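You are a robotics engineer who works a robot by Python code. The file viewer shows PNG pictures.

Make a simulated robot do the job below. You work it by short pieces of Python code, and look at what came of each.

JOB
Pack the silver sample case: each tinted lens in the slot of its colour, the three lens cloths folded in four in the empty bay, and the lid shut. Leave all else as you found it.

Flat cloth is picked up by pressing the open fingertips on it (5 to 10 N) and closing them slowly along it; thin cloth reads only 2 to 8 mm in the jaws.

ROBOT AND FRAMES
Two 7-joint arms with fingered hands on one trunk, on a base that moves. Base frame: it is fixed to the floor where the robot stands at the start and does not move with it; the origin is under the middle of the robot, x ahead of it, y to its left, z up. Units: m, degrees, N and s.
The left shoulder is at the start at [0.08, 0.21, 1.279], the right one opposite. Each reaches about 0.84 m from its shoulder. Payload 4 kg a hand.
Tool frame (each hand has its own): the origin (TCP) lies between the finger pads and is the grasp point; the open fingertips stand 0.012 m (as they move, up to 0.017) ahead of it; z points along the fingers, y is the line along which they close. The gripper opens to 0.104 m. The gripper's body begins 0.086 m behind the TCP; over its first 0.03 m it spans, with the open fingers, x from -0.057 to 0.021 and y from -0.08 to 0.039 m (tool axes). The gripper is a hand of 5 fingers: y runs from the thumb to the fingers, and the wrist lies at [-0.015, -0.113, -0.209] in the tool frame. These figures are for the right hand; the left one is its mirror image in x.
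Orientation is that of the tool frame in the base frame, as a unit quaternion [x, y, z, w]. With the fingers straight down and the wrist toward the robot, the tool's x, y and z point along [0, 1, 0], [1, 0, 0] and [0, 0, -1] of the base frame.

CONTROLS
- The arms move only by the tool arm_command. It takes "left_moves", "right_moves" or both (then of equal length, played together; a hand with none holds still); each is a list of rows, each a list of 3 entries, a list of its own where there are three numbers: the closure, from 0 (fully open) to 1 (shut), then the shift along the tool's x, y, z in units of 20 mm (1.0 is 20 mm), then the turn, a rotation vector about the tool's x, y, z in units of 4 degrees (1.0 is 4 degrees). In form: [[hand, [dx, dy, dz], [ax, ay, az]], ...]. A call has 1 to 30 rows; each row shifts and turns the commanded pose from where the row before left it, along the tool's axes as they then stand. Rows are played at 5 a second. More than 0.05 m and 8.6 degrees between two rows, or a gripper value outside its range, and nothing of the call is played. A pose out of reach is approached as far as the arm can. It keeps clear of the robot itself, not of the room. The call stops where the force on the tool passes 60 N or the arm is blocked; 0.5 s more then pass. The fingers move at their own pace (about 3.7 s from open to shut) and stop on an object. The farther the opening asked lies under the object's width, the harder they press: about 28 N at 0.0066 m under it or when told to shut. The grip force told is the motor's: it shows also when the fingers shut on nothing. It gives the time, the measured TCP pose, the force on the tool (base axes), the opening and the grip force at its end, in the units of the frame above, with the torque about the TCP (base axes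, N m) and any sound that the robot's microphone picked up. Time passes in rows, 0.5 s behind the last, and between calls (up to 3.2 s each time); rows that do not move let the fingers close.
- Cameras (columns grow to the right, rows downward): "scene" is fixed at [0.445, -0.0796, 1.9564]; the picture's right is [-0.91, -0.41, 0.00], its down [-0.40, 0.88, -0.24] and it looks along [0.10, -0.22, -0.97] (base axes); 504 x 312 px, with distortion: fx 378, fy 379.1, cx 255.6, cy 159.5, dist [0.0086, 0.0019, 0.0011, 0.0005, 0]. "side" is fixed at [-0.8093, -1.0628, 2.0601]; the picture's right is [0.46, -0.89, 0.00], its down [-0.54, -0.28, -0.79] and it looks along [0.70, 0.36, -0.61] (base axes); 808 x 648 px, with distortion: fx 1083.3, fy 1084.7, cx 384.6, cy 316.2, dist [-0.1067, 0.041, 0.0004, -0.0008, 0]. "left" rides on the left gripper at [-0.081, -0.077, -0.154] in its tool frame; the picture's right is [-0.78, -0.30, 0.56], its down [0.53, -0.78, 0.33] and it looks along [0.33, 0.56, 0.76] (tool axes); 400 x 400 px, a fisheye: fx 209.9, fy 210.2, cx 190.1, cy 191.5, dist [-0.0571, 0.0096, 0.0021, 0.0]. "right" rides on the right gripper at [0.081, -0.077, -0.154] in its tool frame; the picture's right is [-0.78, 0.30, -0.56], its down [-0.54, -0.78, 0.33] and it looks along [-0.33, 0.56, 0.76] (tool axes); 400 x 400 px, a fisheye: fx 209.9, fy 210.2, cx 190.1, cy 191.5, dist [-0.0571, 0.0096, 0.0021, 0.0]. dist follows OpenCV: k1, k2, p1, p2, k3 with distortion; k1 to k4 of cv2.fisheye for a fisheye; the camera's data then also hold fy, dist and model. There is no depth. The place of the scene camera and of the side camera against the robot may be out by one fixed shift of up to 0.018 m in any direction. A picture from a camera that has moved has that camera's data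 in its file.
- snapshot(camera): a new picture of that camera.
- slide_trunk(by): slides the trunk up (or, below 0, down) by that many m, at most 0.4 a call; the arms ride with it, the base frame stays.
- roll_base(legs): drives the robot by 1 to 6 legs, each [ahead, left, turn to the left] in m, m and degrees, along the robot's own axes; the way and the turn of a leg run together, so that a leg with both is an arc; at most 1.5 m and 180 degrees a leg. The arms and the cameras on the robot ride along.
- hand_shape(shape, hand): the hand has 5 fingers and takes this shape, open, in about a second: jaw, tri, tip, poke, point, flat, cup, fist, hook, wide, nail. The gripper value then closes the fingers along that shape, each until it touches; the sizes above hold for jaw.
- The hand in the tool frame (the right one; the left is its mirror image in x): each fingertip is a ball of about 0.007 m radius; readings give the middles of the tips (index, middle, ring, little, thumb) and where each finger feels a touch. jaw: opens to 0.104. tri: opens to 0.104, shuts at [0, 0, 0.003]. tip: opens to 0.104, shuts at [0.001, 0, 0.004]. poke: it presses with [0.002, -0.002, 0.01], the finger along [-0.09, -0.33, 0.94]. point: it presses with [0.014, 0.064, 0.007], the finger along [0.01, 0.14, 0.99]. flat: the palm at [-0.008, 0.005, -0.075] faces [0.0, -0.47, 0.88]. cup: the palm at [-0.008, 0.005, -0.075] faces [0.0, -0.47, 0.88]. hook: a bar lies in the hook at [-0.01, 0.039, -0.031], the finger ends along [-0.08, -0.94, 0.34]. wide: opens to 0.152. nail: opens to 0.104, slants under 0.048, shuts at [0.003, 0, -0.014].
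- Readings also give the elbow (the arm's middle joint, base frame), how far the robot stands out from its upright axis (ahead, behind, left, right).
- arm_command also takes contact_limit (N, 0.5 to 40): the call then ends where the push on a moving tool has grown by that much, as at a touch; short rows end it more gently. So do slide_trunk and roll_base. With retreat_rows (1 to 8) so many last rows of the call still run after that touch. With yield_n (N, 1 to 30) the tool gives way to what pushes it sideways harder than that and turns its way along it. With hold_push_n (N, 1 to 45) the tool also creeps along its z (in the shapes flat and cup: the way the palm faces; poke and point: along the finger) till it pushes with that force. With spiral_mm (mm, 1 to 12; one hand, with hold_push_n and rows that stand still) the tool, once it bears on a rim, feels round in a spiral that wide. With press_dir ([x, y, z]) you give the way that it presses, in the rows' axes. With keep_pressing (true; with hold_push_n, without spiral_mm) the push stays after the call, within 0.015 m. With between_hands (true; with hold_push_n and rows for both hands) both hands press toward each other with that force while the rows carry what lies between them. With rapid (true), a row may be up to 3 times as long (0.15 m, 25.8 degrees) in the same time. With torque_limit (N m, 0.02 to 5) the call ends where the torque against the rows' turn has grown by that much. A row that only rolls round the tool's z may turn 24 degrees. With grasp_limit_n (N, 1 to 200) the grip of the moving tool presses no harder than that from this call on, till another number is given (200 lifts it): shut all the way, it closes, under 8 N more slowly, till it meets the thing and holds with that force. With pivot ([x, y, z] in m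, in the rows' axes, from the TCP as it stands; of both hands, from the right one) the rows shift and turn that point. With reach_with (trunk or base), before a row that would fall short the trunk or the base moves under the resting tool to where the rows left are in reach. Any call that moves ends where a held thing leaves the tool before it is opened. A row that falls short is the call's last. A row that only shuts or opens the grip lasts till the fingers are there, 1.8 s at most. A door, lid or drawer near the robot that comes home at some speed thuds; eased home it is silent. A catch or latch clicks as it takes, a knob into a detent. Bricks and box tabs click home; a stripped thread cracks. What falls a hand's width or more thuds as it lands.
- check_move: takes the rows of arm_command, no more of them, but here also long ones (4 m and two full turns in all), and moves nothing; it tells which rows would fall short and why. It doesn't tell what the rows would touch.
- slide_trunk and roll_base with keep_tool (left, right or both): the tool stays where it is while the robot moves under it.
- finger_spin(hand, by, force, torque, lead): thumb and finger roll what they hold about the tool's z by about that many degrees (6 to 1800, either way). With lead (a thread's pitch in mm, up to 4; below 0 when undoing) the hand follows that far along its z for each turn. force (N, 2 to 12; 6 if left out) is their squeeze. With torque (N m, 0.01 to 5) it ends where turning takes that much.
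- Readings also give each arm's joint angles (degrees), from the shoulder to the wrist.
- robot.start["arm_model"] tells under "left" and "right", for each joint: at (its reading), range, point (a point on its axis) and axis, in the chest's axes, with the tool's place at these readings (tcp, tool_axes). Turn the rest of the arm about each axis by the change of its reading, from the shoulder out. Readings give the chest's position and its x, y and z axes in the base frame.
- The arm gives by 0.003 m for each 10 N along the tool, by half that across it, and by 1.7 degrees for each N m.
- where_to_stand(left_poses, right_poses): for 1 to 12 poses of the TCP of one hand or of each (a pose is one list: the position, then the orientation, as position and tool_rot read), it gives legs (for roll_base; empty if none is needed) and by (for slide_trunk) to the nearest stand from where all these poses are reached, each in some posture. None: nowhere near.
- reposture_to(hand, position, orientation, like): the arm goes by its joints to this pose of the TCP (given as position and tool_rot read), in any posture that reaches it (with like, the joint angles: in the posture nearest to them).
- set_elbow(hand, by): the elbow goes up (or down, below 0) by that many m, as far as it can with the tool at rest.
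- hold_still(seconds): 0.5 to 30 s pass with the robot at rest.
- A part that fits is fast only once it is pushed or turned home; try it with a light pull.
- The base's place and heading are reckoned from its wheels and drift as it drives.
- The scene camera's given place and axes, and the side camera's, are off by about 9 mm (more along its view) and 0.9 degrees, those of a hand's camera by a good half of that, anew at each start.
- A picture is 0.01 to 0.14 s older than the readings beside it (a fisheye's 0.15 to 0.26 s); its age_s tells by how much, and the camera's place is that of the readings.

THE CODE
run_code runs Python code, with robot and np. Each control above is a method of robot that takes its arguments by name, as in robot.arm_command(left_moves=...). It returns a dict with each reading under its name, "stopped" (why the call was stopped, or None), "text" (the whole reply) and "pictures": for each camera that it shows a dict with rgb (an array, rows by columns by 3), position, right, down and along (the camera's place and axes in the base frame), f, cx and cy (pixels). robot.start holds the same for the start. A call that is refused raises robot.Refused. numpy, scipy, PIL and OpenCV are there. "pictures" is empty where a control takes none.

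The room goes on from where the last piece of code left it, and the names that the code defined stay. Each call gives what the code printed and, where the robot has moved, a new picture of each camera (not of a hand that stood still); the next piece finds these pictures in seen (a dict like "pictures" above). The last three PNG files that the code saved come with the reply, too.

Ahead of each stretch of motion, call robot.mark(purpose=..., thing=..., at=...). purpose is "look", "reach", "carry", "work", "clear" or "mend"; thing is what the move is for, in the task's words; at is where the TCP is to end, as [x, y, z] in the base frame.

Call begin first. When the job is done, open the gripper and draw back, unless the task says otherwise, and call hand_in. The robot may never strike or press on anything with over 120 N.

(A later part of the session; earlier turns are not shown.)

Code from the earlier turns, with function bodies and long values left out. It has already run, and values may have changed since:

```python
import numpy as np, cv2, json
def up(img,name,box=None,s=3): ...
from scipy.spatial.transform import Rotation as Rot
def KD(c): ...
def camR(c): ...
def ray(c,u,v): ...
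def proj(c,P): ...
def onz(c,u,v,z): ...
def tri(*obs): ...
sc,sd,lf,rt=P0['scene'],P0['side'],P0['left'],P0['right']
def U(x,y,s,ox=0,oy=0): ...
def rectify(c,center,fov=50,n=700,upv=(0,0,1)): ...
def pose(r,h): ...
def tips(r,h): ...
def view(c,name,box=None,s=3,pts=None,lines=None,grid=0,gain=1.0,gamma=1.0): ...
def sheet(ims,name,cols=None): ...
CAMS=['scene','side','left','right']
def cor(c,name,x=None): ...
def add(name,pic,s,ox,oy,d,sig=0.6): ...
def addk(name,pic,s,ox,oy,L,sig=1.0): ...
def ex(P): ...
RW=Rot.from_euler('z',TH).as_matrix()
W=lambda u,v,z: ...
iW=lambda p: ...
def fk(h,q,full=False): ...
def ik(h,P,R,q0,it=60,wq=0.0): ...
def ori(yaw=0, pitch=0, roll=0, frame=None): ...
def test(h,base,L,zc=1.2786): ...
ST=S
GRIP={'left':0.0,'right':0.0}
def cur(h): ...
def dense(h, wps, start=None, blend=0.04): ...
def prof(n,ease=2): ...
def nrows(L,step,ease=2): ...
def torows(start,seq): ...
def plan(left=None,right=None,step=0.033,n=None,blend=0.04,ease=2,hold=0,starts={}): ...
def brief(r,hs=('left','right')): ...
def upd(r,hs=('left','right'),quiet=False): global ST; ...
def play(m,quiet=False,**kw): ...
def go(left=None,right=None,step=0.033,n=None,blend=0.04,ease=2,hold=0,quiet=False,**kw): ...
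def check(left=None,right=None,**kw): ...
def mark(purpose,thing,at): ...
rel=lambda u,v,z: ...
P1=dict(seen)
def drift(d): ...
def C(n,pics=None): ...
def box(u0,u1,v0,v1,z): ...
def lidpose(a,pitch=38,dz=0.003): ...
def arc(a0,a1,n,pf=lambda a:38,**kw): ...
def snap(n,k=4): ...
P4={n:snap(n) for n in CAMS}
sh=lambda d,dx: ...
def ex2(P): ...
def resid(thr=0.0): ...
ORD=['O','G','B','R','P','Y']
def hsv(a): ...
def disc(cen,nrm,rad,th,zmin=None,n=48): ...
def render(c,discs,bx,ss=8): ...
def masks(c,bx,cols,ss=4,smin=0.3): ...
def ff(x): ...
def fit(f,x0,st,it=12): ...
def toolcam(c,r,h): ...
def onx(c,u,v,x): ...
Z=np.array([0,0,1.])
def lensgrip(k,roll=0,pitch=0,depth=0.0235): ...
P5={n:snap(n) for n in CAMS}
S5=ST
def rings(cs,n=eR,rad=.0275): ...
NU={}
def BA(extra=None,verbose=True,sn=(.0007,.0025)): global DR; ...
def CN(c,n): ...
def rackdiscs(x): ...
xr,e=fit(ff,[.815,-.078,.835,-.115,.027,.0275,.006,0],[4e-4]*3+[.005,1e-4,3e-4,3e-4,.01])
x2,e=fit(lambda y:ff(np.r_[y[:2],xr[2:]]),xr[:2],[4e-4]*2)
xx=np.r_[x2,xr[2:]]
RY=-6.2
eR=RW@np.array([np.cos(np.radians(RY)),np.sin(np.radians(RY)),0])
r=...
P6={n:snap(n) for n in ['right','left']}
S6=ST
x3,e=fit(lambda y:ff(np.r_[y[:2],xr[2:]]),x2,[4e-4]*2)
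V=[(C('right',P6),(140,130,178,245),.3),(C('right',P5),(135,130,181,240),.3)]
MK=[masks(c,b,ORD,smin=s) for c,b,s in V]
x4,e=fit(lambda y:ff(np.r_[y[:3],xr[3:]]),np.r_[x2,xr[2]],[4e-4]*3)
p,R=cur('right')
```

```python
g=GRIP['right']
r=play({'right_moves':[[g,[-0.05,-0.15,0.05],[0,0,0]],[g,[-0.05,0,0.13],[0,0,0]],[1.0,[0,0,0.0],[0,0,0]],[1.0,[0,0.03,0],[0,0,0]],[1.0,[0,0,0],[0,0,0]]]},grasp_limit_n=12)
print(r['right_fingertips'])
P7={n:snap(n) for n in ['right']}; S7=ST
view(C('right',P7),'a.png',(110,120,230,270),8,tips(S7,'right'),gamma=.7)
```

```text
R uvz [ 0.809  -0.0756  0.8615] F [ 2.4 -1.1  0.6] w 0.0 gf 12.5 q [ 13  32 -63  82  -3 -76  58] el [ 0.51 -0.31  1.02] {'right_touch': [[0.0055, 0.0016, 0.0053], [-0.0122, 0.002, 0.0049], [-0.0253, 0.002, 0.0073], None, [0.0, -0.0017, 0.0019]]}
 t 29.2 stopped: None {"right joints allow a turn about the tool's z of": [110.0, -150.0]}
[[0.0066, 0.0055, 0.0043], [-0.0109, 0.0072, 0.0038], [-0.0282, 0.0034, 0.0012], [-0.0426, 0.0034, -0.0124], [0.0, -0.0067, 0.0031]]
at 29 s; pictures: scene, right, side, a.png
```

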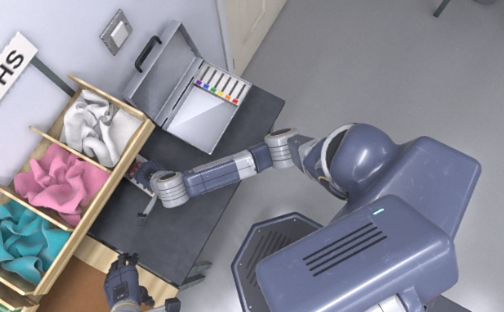

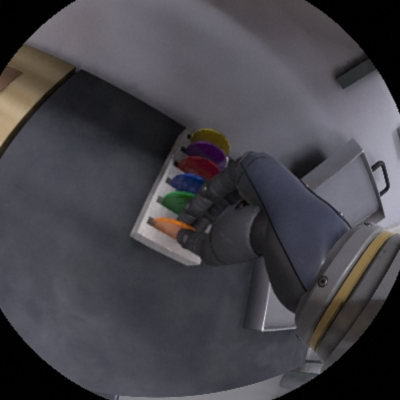

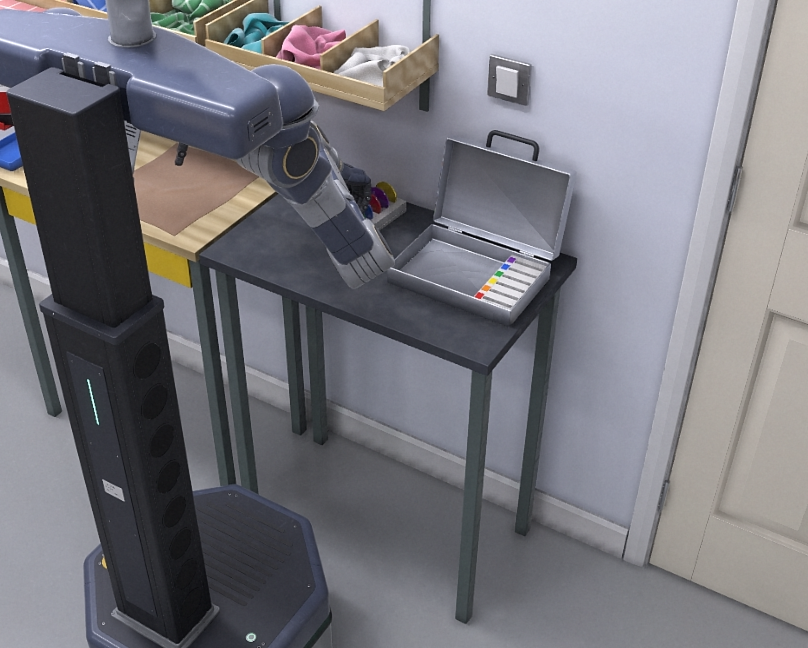

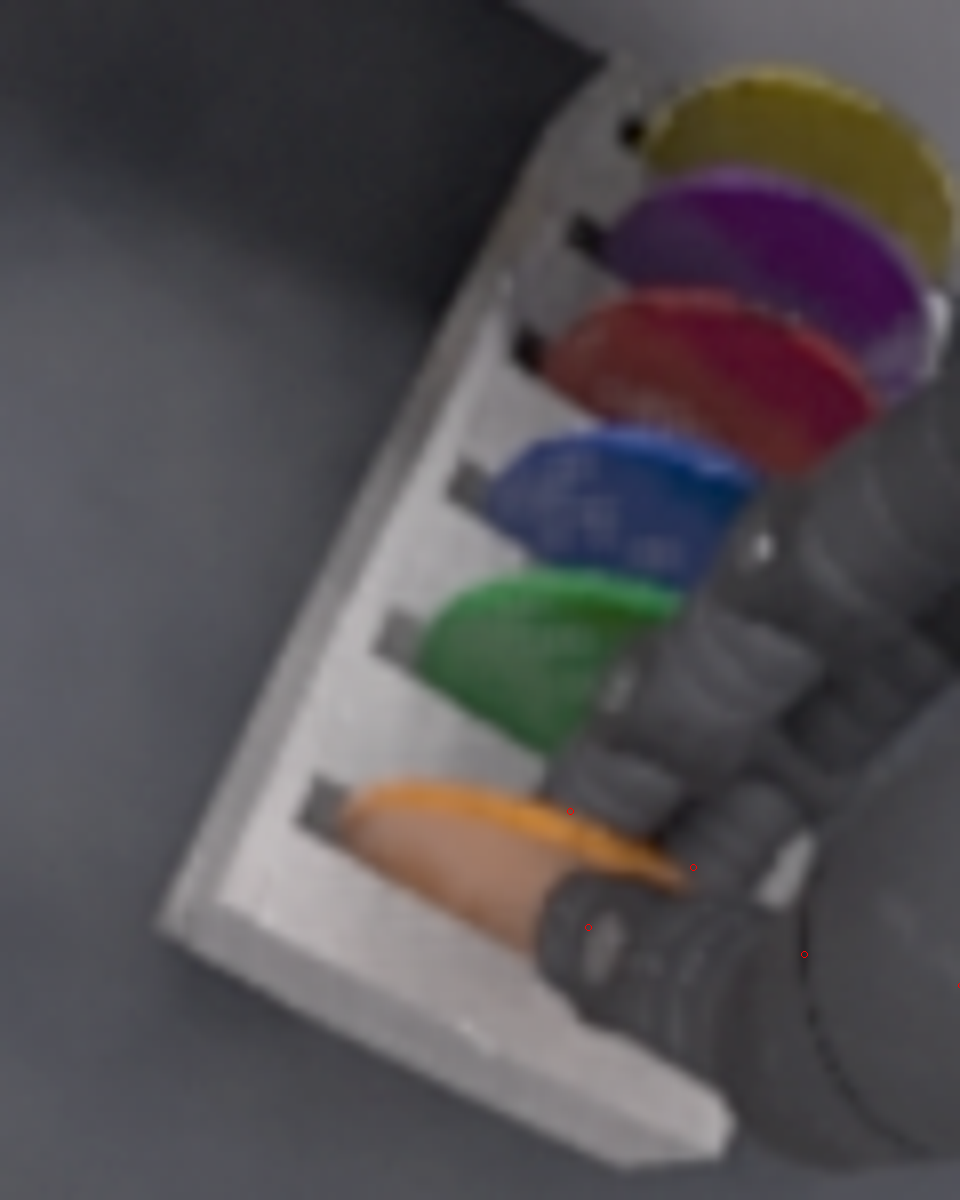

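```python
SU={k:0.7373+0.02733*i for i,k in enumerate('ROYGBP')}; SV=-0.467; SZ=0.8307
p,R=cur('right'); R2=ori(0)
tgt=W(SU['O'],SV+0.005,SZ+0.0535+0.012)
mark('carry','orange lens',tgt-Z*0.033)
r=go(right=[(p+Z*0.028,R)],step=0.01,ease=1,quiet=True)
print(r.get('right_touch'))
r=go(right=[(W(.80,-.11,.925),R),(W(.768,-.42,.925),R2),(tgt,R2)],hold=1)
P8={n:snap(n) for n in CAMS}; S8=ST
def slotlines(w=0.0075): return [box(u-w/2,u+w/2,SV-.0295,SV+.0295,SZ) for u in SU.values()]
view(C('right',P8),'a.png',(110,120,230,290),8,tips(S8,'right'),slotlines(),gamma=.8)
view(C('side',P8),'b.png',(450,220,560,320),9,tips(S8,'right'),slotlines(),gamma=.8)
```

```text
[[0.0058, 0.0028, 0.0037], [-0.0101, 0.0011, 0.0028], [-0.0237, -0.0003, 0.0064], None, [0.0003, -0.0011, 0.0025]]
R uvz [ 0.7662 -0.4625  0.8962] F [0.  1.9 2.2] w 0.0 gf 12.0 q [ 77  27 -54  90  35 -70 -20] el [ 0.38 -0.39  1.01] {'right_touch': [[0.006, 0.0023, 0.0043], [-0.0111, 0.0012, 0.0033], [-0.0231, 0.0005, 0.0058], None, [0.0004, -0.0023, 0.0028]]}
 t 34.3 stopped: None {"right joints allow a turn about the tool's z of": [120.0, -160.0]}
at 34 s; pictures: scene, right, side, a.png, b.png
```

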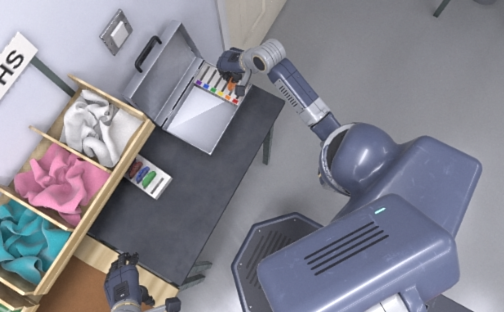

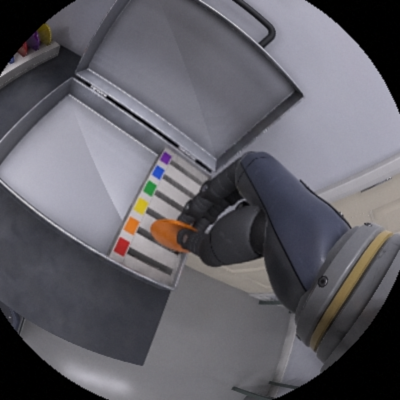

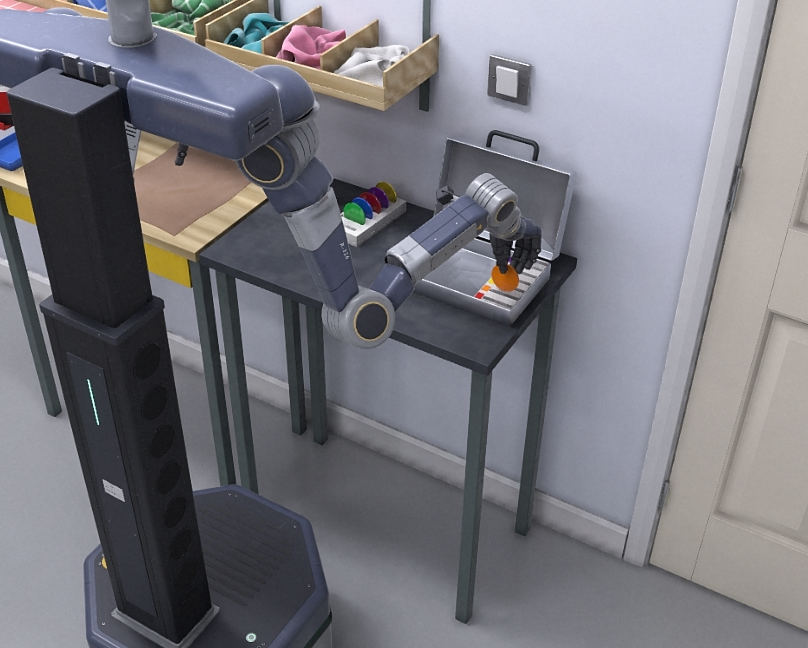

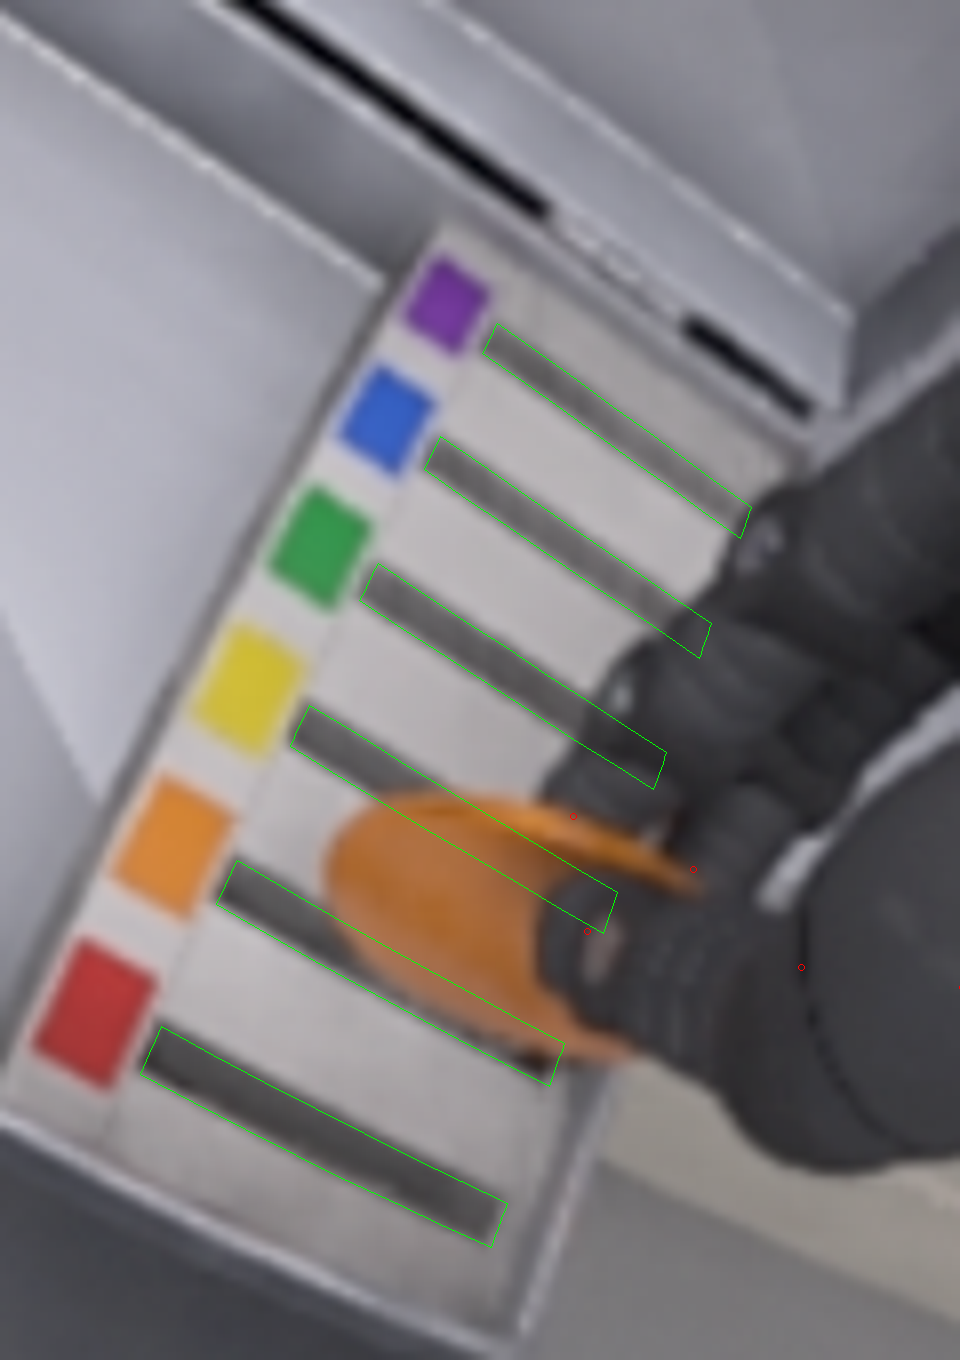

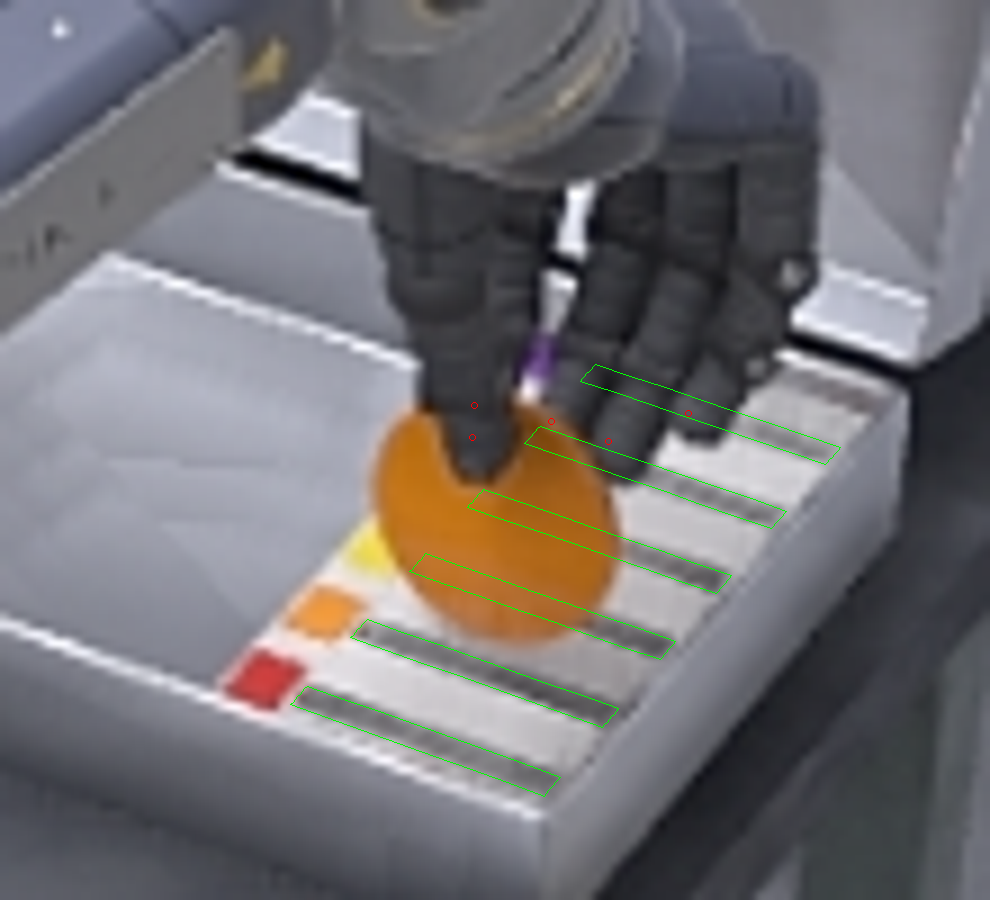

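```python
RAD=0.0275; THK=0.0042
def lens_tool(y):
    # y: cx, cz, y0 at the pinch, tilt (lower edge toward the fingers), twist
    n=np.array([-np.tan(y[4]),1,-np.tan(y[3])]); n/=np.linalg.norm(n)
    cy=y[2]+np.tan(y[3])*(y[1]-0.003)+np.tan(y[4])*y[0]
    return np.array([y[0],cy,y[1]]),n
def fit_inhand(k,P,r,cams=('right','side'),y0=(-.005,.026,0,0,0),smin=0.33,show='a.png'):
    p,R=pose(r,'right'); VV=[]
    for n in cams:
        c=C(n,P); cen,nn=lens_tool(y0); q=proj(c,disc(p+R@cen,R@nn,RAD,THK))
        b=(int(q[:,0].min()-9),int(q[:,1].min()-9),int(q[:,0].max()+9),int(q[:,1].max()+9))
        m=masks(c,b,[k],smin=smin)[0]
        nl,lab,stt,_=cv2.connectedComponentsWithStats((cv2.erode(m,np.ones((3,3)))>0.5).astype(np.uint8))
        big=1+np.argmax(stt[1:,4]); keep=cv2.dilate((lab==big).astype(np.uint8),np.ones((5,5)))
        H_,S_,V_=hsv(c['rgb'][b[1]:b[3],b[0]:b[2]])
        occ=((V_<0.30)&(S_<0.3))|((S_>0.35)&(m<0.2)&(keep==0))|((m>0.3)&(keep==0))
        w=1-cv2.dilate(occ.astype(np.uint8),np.ones((3,3))).astype(np.float32)
        VV.append((c,b,m*keep,w))
    def f(y):
        cen,nn=lens_tool(y); rr=[]
        for j,(c,b,m,w) in enumerate(VV):
            off=np.array([0,y[5],y[6]]) if cams[j]!='right' else np.zeros(3)
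            rr.append(cv2.GaussianBlur((render(c,[disc(p+R@(cen+off),R@nn,RAD+y[7],THK)],b)[0]-m)*w,(0,0),0.8).ravel())
        return np.concatenate(rr+[[y[2]/0.0003*0.5,y[4]/0.04*0.5,y[5]/0.001*0.7,y[6]/0.001*0.7,y[7]/0.0005*0.5]])
    y,e=fit(f,list(y0)+[0,0,0],[4e-4,4e-4,2e-4,.01,.01,3e-4,3e-4,2e-4],10)
    cen,nn=lens_tool(y)
    print(k,'centre',cen,'tilt',np.degrees(y[3]).round(1),'twist',np.degrees(y[4]).round(1),'rest',y[[2,5,6,7]],round(e,1))
    if show: sheet([view(c,None,b,12,lines=[np.vstack([d[:48],d[:1]]),np.vstack([d[48:],d[48:49]])],gamma=.8) for (c,b,m,w) in VV for d in [disc(p+R@cen,R@nn,RAD,THK)]],show)
    return cen,nn
cen,nn=fit_inhand('O',P8,S8,('right',))
cen,nn=fit_inhand('O',P8,S8)
p,R=cur('right'); cw=p+R@cen; nw=R@nn; dn=-Z+nw*(nw@Z); dn/=np.linalg.norm(dn)
print('centre',iW(cw),'bottom',iW(cw+dn*RAD),'normal',iW(nw),'slot',SU['O'],SV)
```

```text
O centre [-0.0033 -0.0027  0.0233] tilt -7.0 twist 2.4 rest [-0.      0.      0.      0.0002] 1.3
O centre [-0.0041 -0.0023  0.0243] tilt -6.3 twist 2.7 rest [0.0002 0.0001 0.0004 0.0007] 2.8
centre [ 0.7641 -0.4667  0.8719] bottom [ 0.7612 -0.4666  0.8445] normal [ 0.9938 -0.0408 -0.1036] slot 0.7646299999999999 -0.467
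at 34 s; pictures: a.png
```

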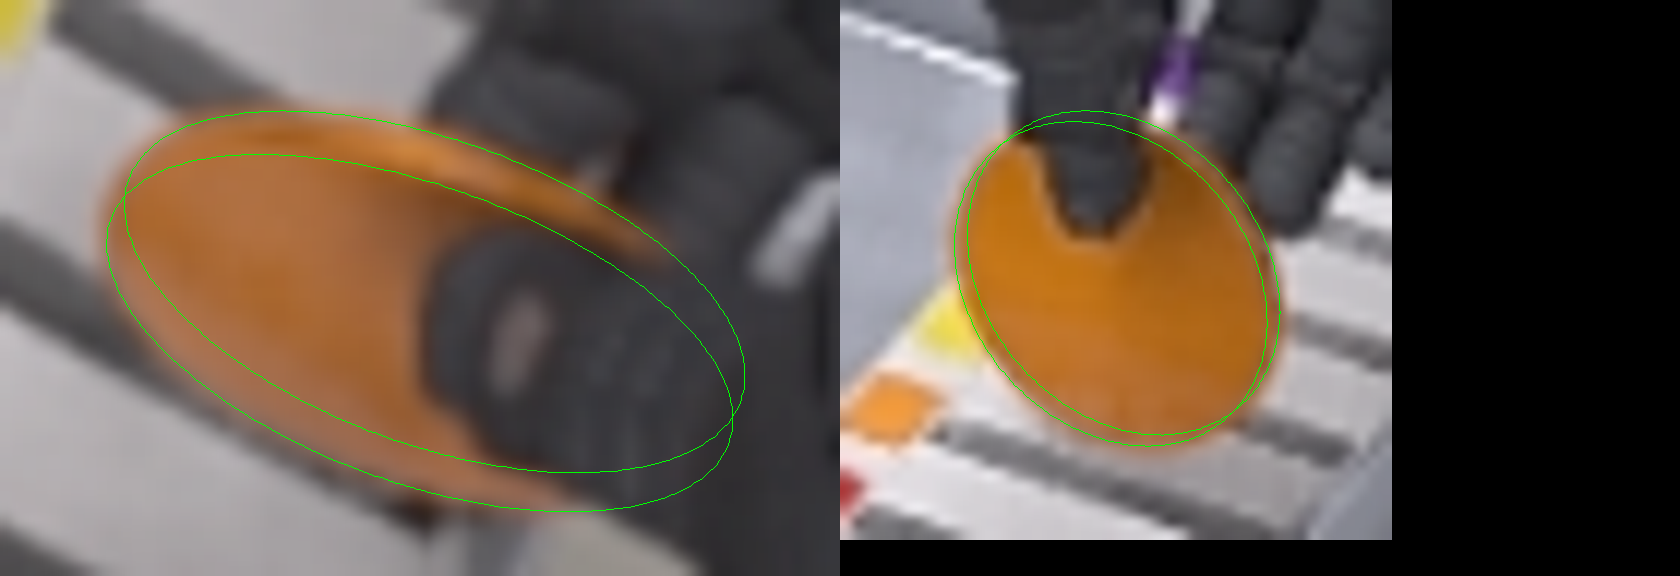

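```python
EU=RW[:,0];EV=RW[:,1]
def align(R,nn):
    nw=R@nn; ax=np.cross(nw,EU); s=np.linalg.norm(ax)
    return Rot.from_rotvec(ax/max(s,1e-9)*np.arcsin(s)).as_matrix()@R
def slotpose(k,cen,R,zb): return W(SU[k],SV,zb+RAD)-R@cen
def lensinfo(cen,nn):
    p,R=cur('right'); cw=p+R@cen; nw=R@nn; dn=-Z+nw*(nw@Z); dn/=np.linalg.norm(dn)
    print('  lens bottom',iW(cw+dn*RAD),'normal',iW(nw))
Ra=align(cur('right')[1],nn)
r=go(right=[(slotpose('O',cen,Ra,0.838),Ra),(slotpose('O',cen,Ra,0.803),Ra)],step=0.006,ease=1,blend=0.002,contact_limit=6)
lensinfo(cen,nn)
P9={n:snap(n) for n in ['right','side']}; S9=ST
sheet([view(C('right',P9),None,(110,150,230,290),7,None,slotlines(),gamma=.8),view(C('side',P9),None,(450,220,560,320),9,gamma=.8)],'a.png')
```

```text
R uvz [ 0.7643 -0.4623  0.861 ] F [0.7 3.4 2.6] w 0.0 gf 11.3 q [ 82  20 -54  87  38 -61 -34] el [ 0.36 -0.35  0.99] {'right_touch': [[0.0067, 0.0022, 0.0042], [-0.0113, 0.0015, 0.0034], [-0.0227, -0.0005, 0.0063], None, [0.0003, -0.0016, 0.0032]]}
 t 37.6 stopped: stopped in row 12 (right hand): the force on the tool changed by as much as was asked; the commanded pose now lies on the row's line, as far along as the tool got {"right joints allow a turn about the tool's z of": [210.0, -160.0], 'stopped in row 12 (right hand)': "the force on the tool changed by as much as was asked; the commanded pose now lies on the row's line, as far along as the tool got"}
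  lens bottom [ 0.7647 -0.4664  0.8091] normal [ 1.     -0.0041 -0.002 ]
at 38 s; pictures: scene, right, side, a.png
```

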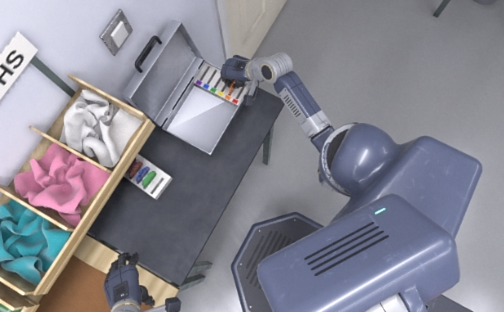

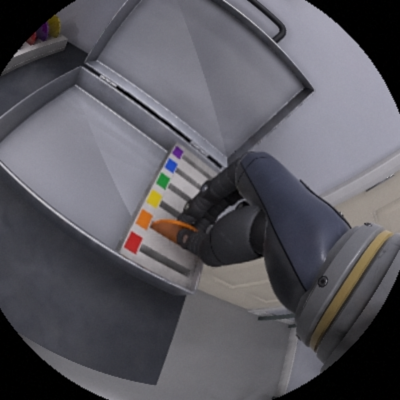

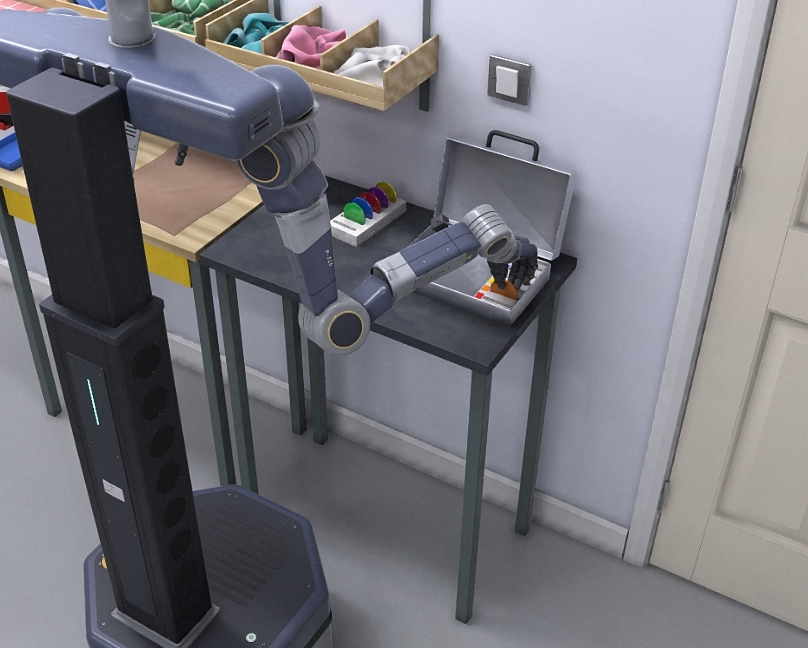

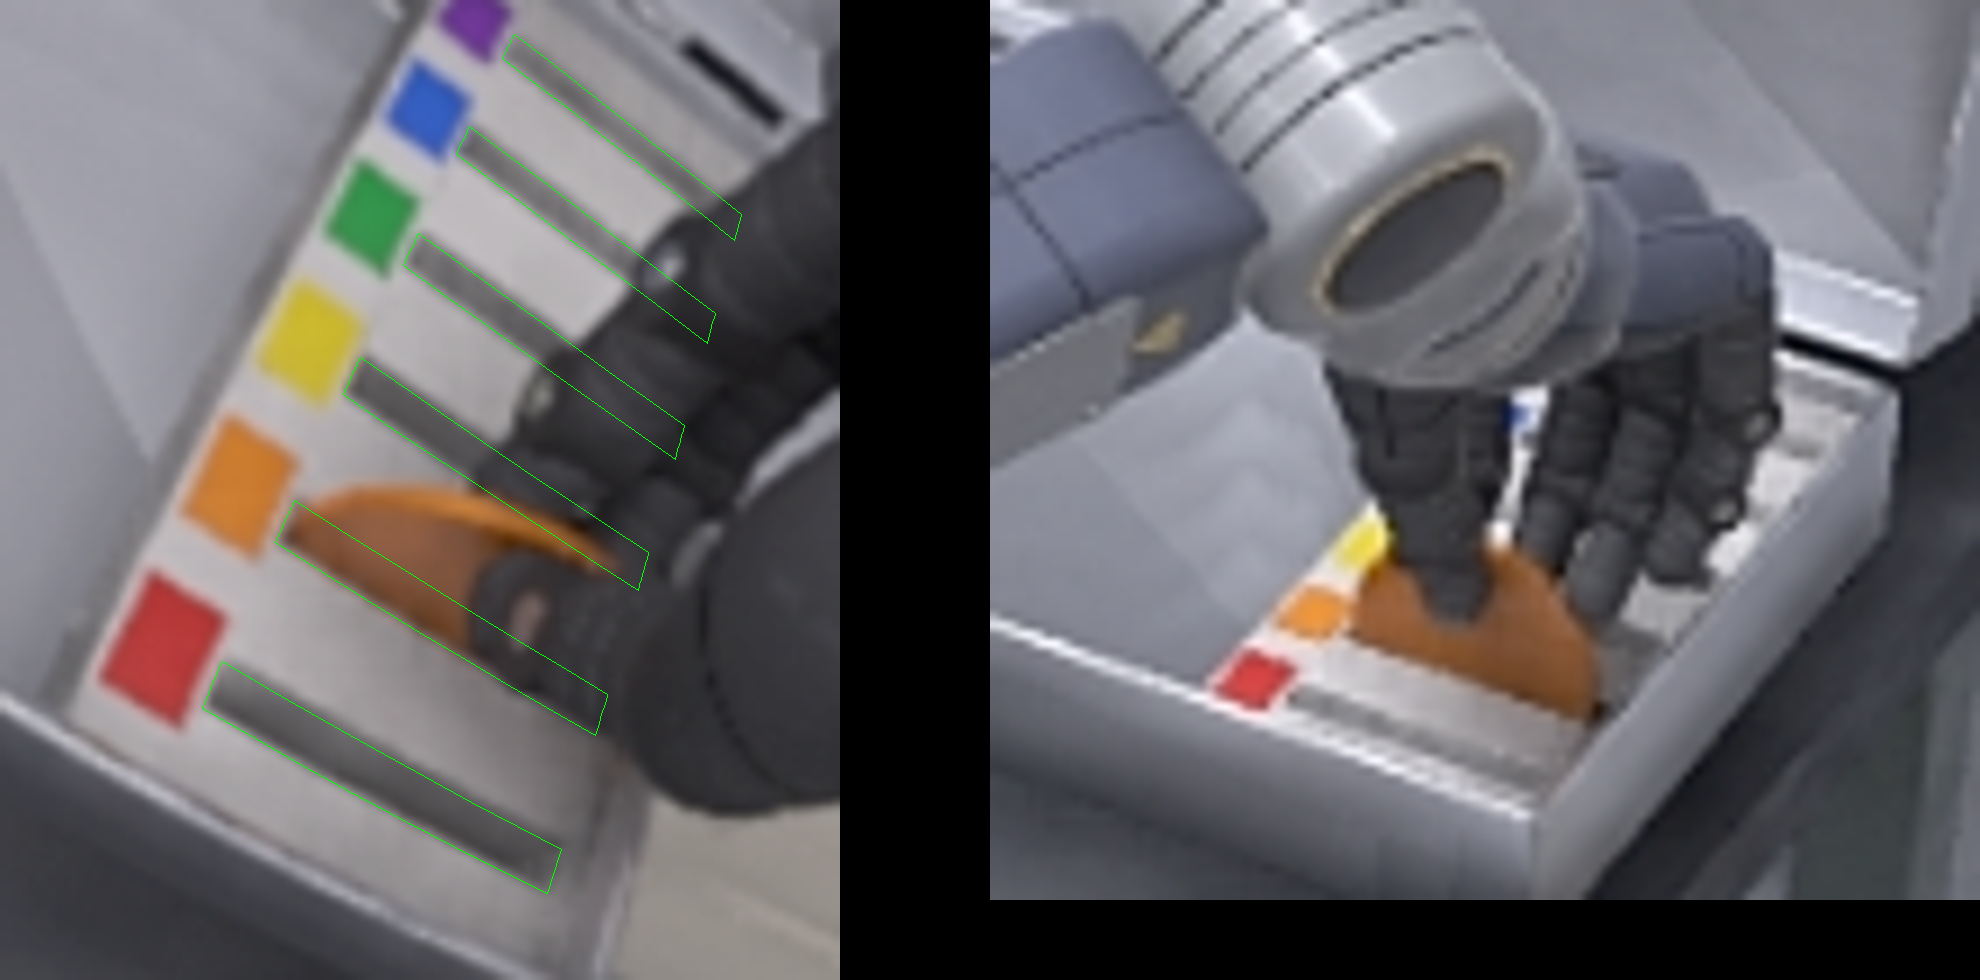

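```python
LC={k:W(.8122,-.0795,.8355)+eR*0.0271*i for i,k in enumerate(ORD)}
NAME=dict(O='orange',G='green',B='blue',R='red',P='purple',Y='yellow')
def shelfgap(p,R,h='right'):
    s=1 if h=='right' else -1; out=[]
    for q,rad in (((-.015*s,-.113,-.209),.052),((-.015*s,-.071,-.153),.042),((.081*s,-.077,-.154),.03),((-.015*s,.01,-.1),.035)):
        w=iW(p+R@np.array(q))
        d=np.linalg.norm([max(.793-w[0],0),max(-.186-w[1],0),max(1.123-w[2],w[2]-1.2,0)])
        d2=np.linalg.norm([max(.81-w[0],0),max(-.168-w[1],w[1]+.142,0),max(1.103-w[2],w[2]-1.2,0)])
        out.append(min(d,d2)-rad)
    return min(out)
def pathgap(wps,start=None,h='right'):
    at,L,_=dense(h,wps,start); return round(min(shelfgap(*at(t)[:2],h) for t in np.linspace(0,L,60)),4)
GO=0.885
def release_rows(up=0.02,dy=0.0):
    p,R=cur('right')
    seq=[(p+R[:,1]*dy/2,R,GO),(p+R[:,1]*dy,R,GO),(p+R[:,1]*dy+Z*0.002,R,GO),(p+R[:,1]*dy+Z*0.008,R,GO)]
    return torows((p,R),seq),seq[-1][:2]
def to_lens(k,prev,roll=0,pitch=5,hp=5,dy=0.0,dry=False):
    rows,st=release_rows(dy=dy); g,Rg=lensgrip(k,roll,pitch,0.025); Rh=ori(RY,hp,roll)
    hov=g+Z*0.021-eR*0.0035; s=iW(st[0]); gu=iW(g)
    wps=[(st[0]+Z*0.03,st[1],GO),(W(min(s[0],.82),-.36,.905),ori(0,pitch,roll/2),GO),(W(min(gu[0]-.02,.835),-.15,.9),Rh,GO),(hov-eR*0.02+Z*0.004,Rh,GO),(hov,Rh,GO)]
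    print('shelf gap',pathgap(wps+[(g,Rg)],st))
    if dry: return
    mark('clear',NAME[prev]+' lens',st[0]+Z*0.03); play({'right_moves':rows},quiet=True)
    mark('reach',NAME[k]+' lens',g)
    return go(right=wps,hold=1,blend=0.025)
def pinch(k,roll=0,pitch=5,off=np.zeros(3)):
    g,Rg=lensgrip(k,roll,pitch,0.025); g=g+off
    r=go(right=[(g-eR*0.0035+Z*0.012,Rg),(g-eR*0.0035,Rg)],step=0.007,ease=1,contact_limit=8)
    if r['stopped']: return r
    r=play({'right_moves':[[1.0,[0,0.05,0],[0,0,0]],[1.0,[0,0.05,0],[0,0,0]],[1.0,[0,0,0],[0,0,0]]]},grasp_limit_n=12)
    return r
def rackview(name='a.png',left=ORD):
    P={n:snap(n) for n in ['right']}
    view(C('right',P),name,(110,110,240,280),7,tips(ST,'right'),rings([LC[k] for k in left]),gamma=.7); return P
to_lens('G','O')
P10=rackview(left=ORD[1:]); S10=ST
```

```text
shelf gap 0.0508
R uvz [ 0.8337 -0.0783  0.8818] F [0.1 2.3 1.2] w 0.0105 gf 0.1 q [ 12  33 -61  82  -6 -74  58] el [ 0.51 -0.31  1.02] 
 t 44.1 stopped: None {"right joints allow a turn about the tool's z of": [110.0, -150.0]}
at 44 s; pictures: scene, right, side, a.png
```

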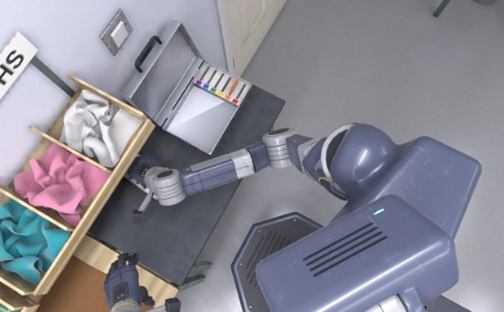

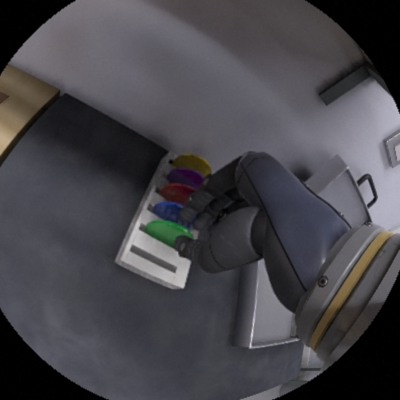

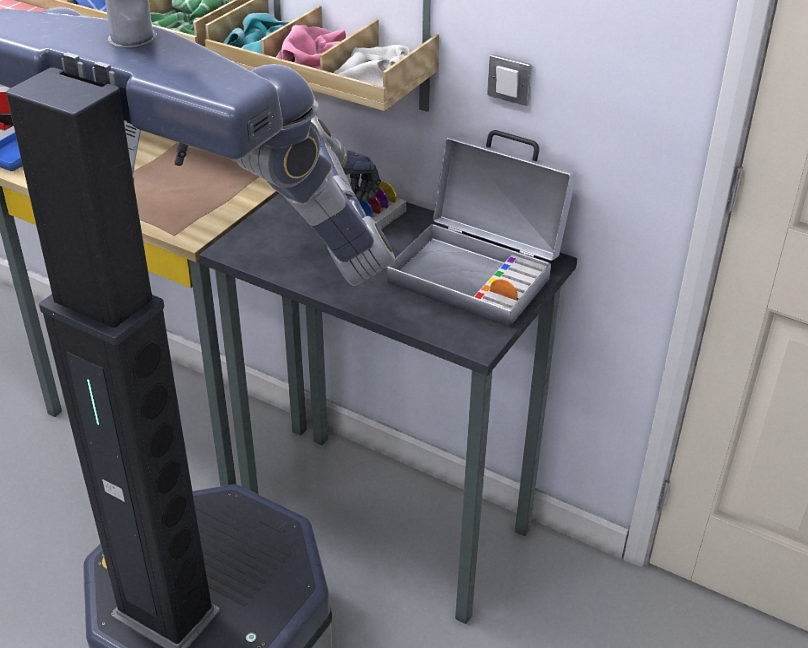

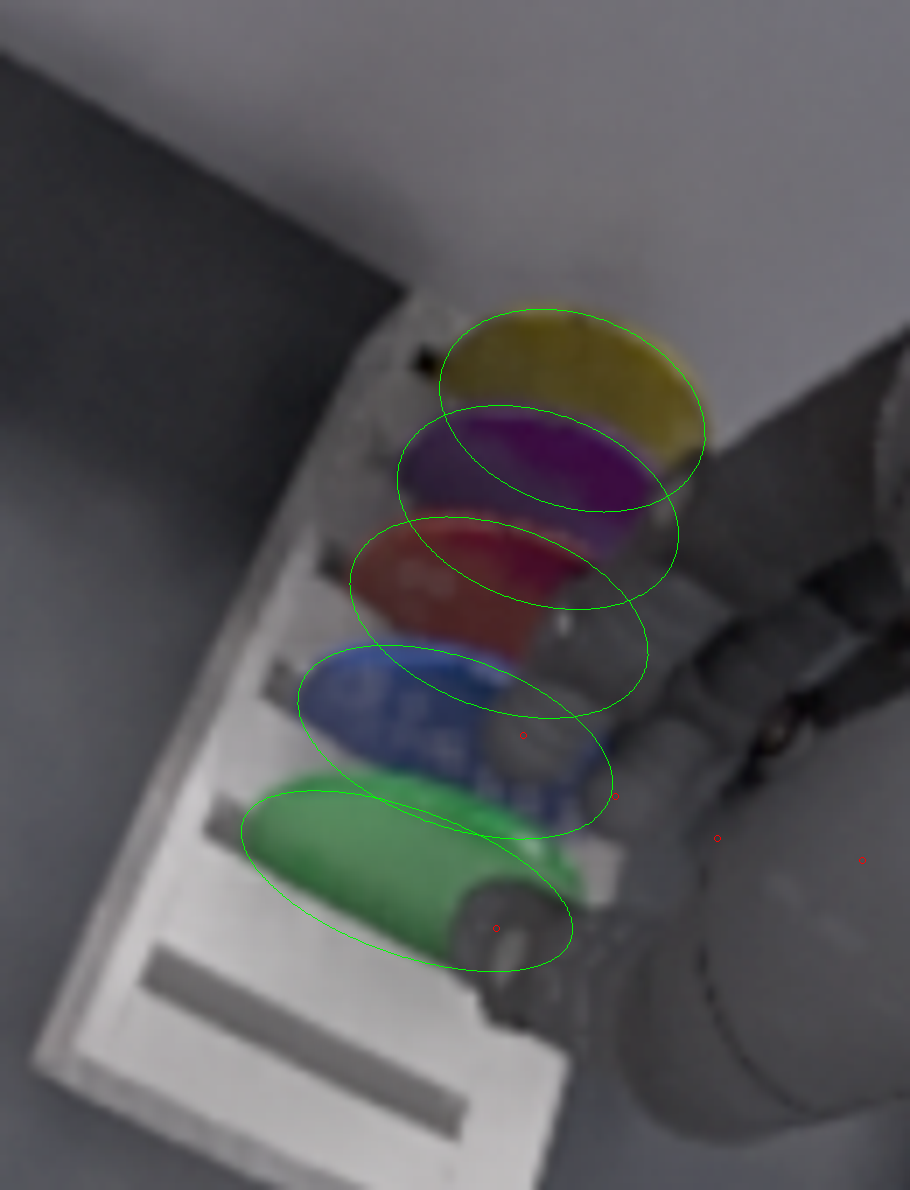

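```python
def pinch(k,roll=0,pitch=5,b0=-0.001,b1=-0.003,dv=0.0):
    g,Rg=lensgrip(k,roll,pitch,0.025); g=g+EV*dv
    r=go(right=[(g+eR*b0+Z*0.015,Rg),(g+eR*b0+Z*0.007,Rg),(g+eR*b1,Rg)],step=0.006,ease=1,blend=0.002,contact_limit=8)
    if r['stopped']: return r
    d=(-0.0005-b1)/0.04
    r=play({'right_moves':[[1.0,[0,d,0],[0,0,0]],[1.0,[0,d,0],[0,0,0]],[1.0,[0,0,0],[0,0,0]]]},grasp_limit_n=12)
    return r
def held(r):
    t=r.get('right_touch'); return bool(t) and t[4] is not None and sum(x is not None for x in t[:3])>=1 and r['right_fingertips'][4][1]<-0.004
def carry(k,roll=0,pitch=5,cp=None,lift=0.024):
    p,R=cur('right'); R2=ori(0,pitch,roll); Rc=ori(RY,cp if cp is not None else pitch,roll)
    cen0=np.array([-.003,0,.025]); zb=0.847 if k in 'OG' else 0.868
    tgt=slotpose(k,cen0,R2,zb); s=iW(p)
    wps=[(W(min(s[0]-.02,.83),-.11,.912),Rc),(W(min(SU[k],.82),-.27,.925),R2),(W(SU[k],-.42,max(.925,tgt[2])),R2),(tgt,R2)]
    if s[0]>0.85: wps=[(p+Z*lift-eR*(s[0]-.84),Rc)]+wps
    print('shelf gap',pathgap([(p+Z*lift,R)]+wps))
    mark('carry',NAME[k]+' lens',slotpose(k,cen0,R2,0.809))
    r=go(right=[(p+Z*lift,R)],step=0.01,ease=1,quiet=True)
    if not held(r): print('not held',r.get('right_touch')); return None
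    r=go(right=wps,hold=1,blend=0.03)
    P={n:snap(n) for n in ['right','side']}
    return P
r=pinch('G',b0=0.0)
if held(r) and not r['stopped']:
    P11=carry('G'); S11=ST
    if P11:
        cen,nn=fit_inhand('G',P11,ST); lensinfo(cen,nn)
        view(C('right',P11),'b.png',(110,120,230,290),6,None,slotlines(),gamma=.8)
```

```text
R uvz [ 0.8338 -0.0803  0.86  ] F [-0.5 -0.5  2. ] w 0.0105 gf 0.1 q [ 12  31 -61  79  -8 -71  59] el [ 0.51 -0.31  1.02] 
 t 45.7 stopped: None {"right joints allow a turn about the tool's z of": [100.0, -150.0]}
R uvz [ 0.8362 -0.0795  0.8606] F [-0.2 -1.4  2. ] w 0.0017 gf 11.7 q [ 12  32 -61  79  -8 -70  59] el [ 0.51 -0.31  1.02] {'right_touch': [[0.0066, 0.0008, 0.004], [-0.0112, 0.0011, 0.003], [-0.0238, 0.0015, 0.0065], None, [0.0004, -0.0019, 0.0026]]}
 t 46.7 stopped: None {"right joints allow a turn about the tool's z of": [100.0, -150.0]}
shelf gap 0.0425
R uvz [ 0.816  -0.4634  0.9001] F [-0.   1.8 -0.7] w 0.0007 gf 12.0 q [ 71  32 -54  83  38 -62 -17] el [ 0.4  -0.41  1.02] {'right_touch': [[0.0047, 0.001, 0.0035], [-0.0102, 0.0018, 0.0068], None, None, [-0.0004, -0.002, 0.0029]]}
 t 52.0 stopped: None {"right joints allow a turn about the tool's z of": [180.0, -110.0]}
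G centre [ 0.0008 -0.006   0.0304] tilt -12.3 twist -5.8 rest [ 0.0001 -0.0001  0.0003  0.0002] 4.2
  lens bottom [ 0.8091 -0.4629  0.8421] normal [ 0.9867  0.0987 -0.1292]
at 52 s; pictures: scene, right, side, a.png, b.png
```

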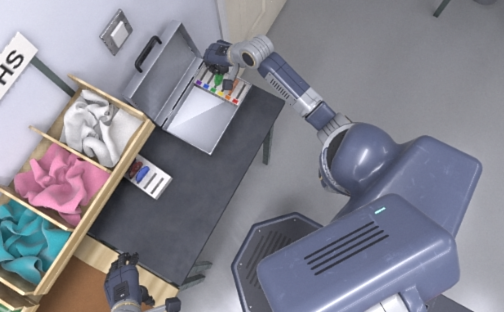

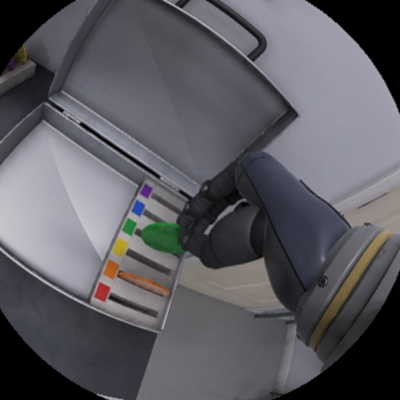

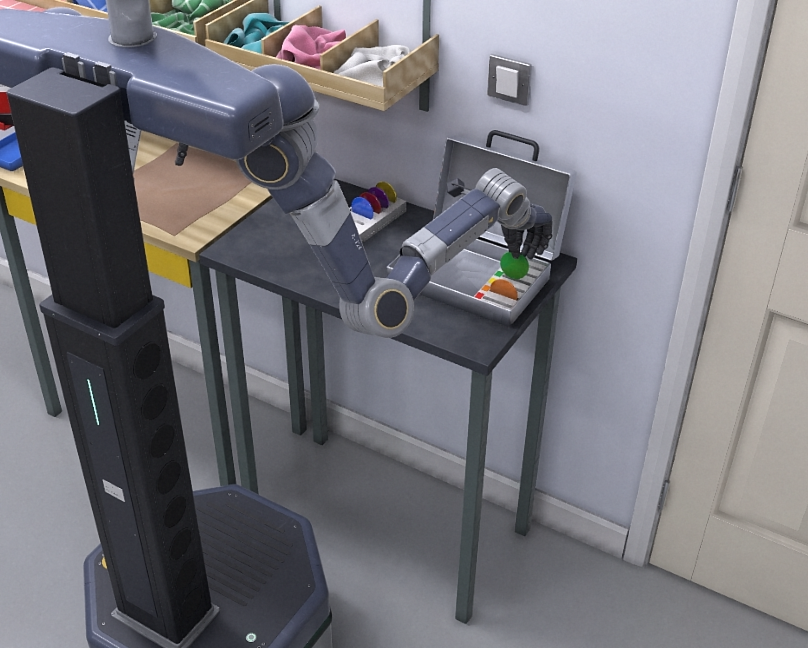

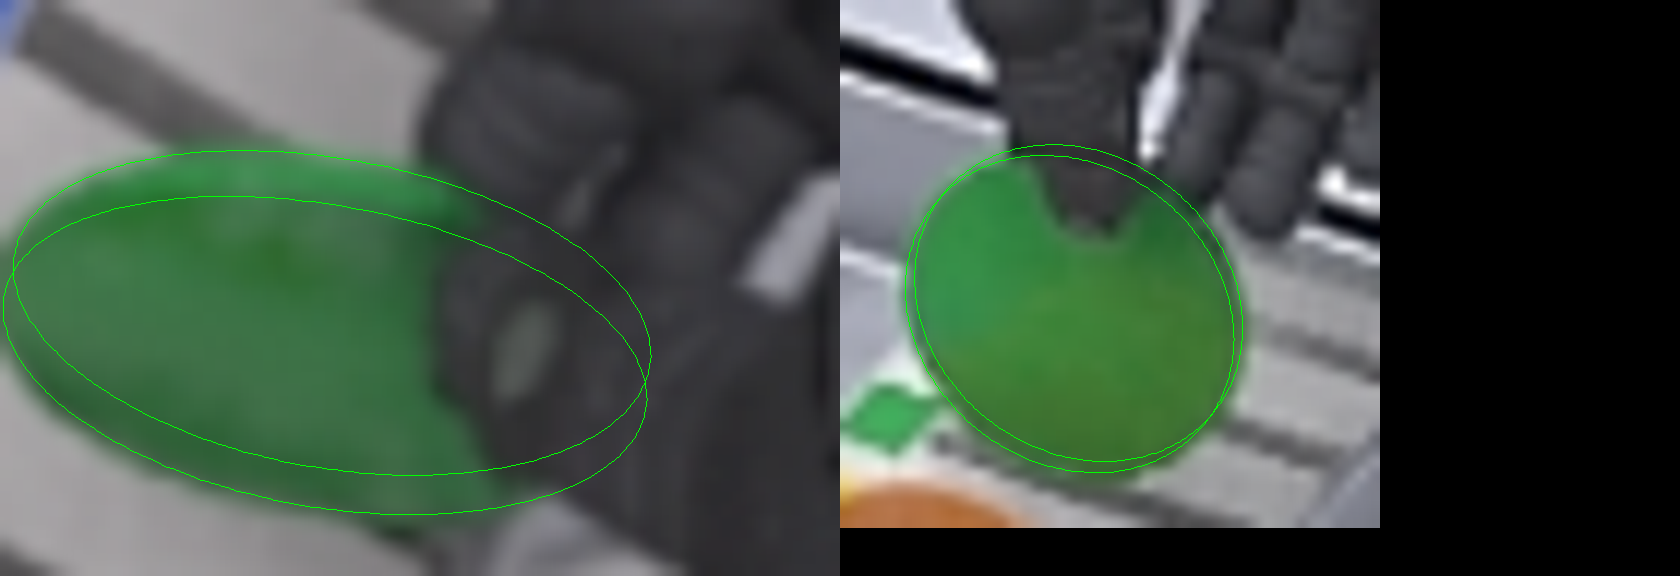

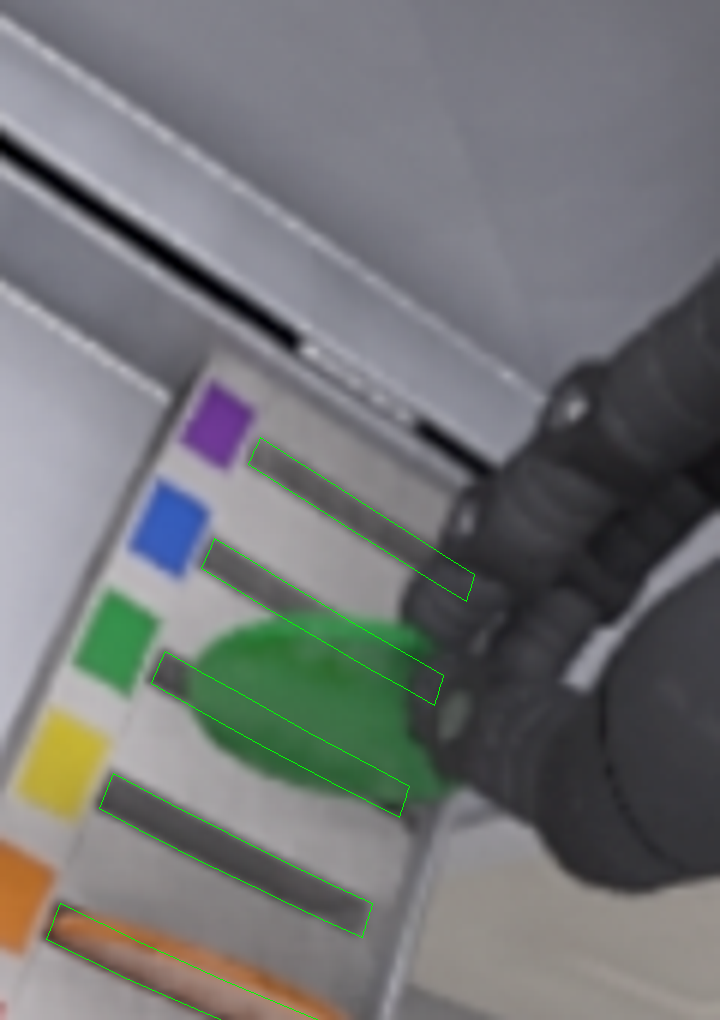

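```python
def insert(k,cen,nn,du=0.0,dv=0.0):
    Ra=align(cur('right')[1],nn); o=EU*du+EV*dv
    r=go(right=[(slotpose(k,cen,Ra,0.840)+o,Ra),(slotpose(k,cen,Ra,0.804)+o,Ra)],step=0.006,ease=1,blend=0.002,contact_limit=6)
    lensinfo(cen,nn)
    P={n:snap(n,2) for n in ['right','side']}
    sheet([view(C('right',P),None,(110,150,230,290),6,None,slotlines(),gamma=.8),view(C('side',P),None,(455,220,565,320),8,gamma=.8)],'c.png')
    return P
P12=insert('G',cen,nn)
```

```text
R uvz [ 0.8191 -0.4679  0.868 ] F [-0.1 -0.7  2.2] w 0.0007 gf 12.0 q [ 74  23 -53  82  34 -49 -20] el [ 0.38 -0.37  1.  ] {'right_touch': [[0.0048, 0.0008, 0.0029], [-0.0098, 0.001, 0.0058], None, None, [0.0004, -0.0022, 0.0026]]}
 t 55.6 stopped: stopped in row 14 (right hand): the force on the tool changed by as much as was asked; the commanded pose now lies on the row's line, as far along as the tool got {"right joints allow a turn about the tool's z of": [190.0, -150.0], 'stopped in row 14 (right hand)': "the force on the tool changed by as much as was asked; the commanded pose now lies on the row's line, as far along as the tool got"}
  lens bottom [ 0.8197 -0.467   0.8095] normal [ 1.      0.0033 -0.0018]
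at 56 s; pictures: scene, right, side, c.png
```

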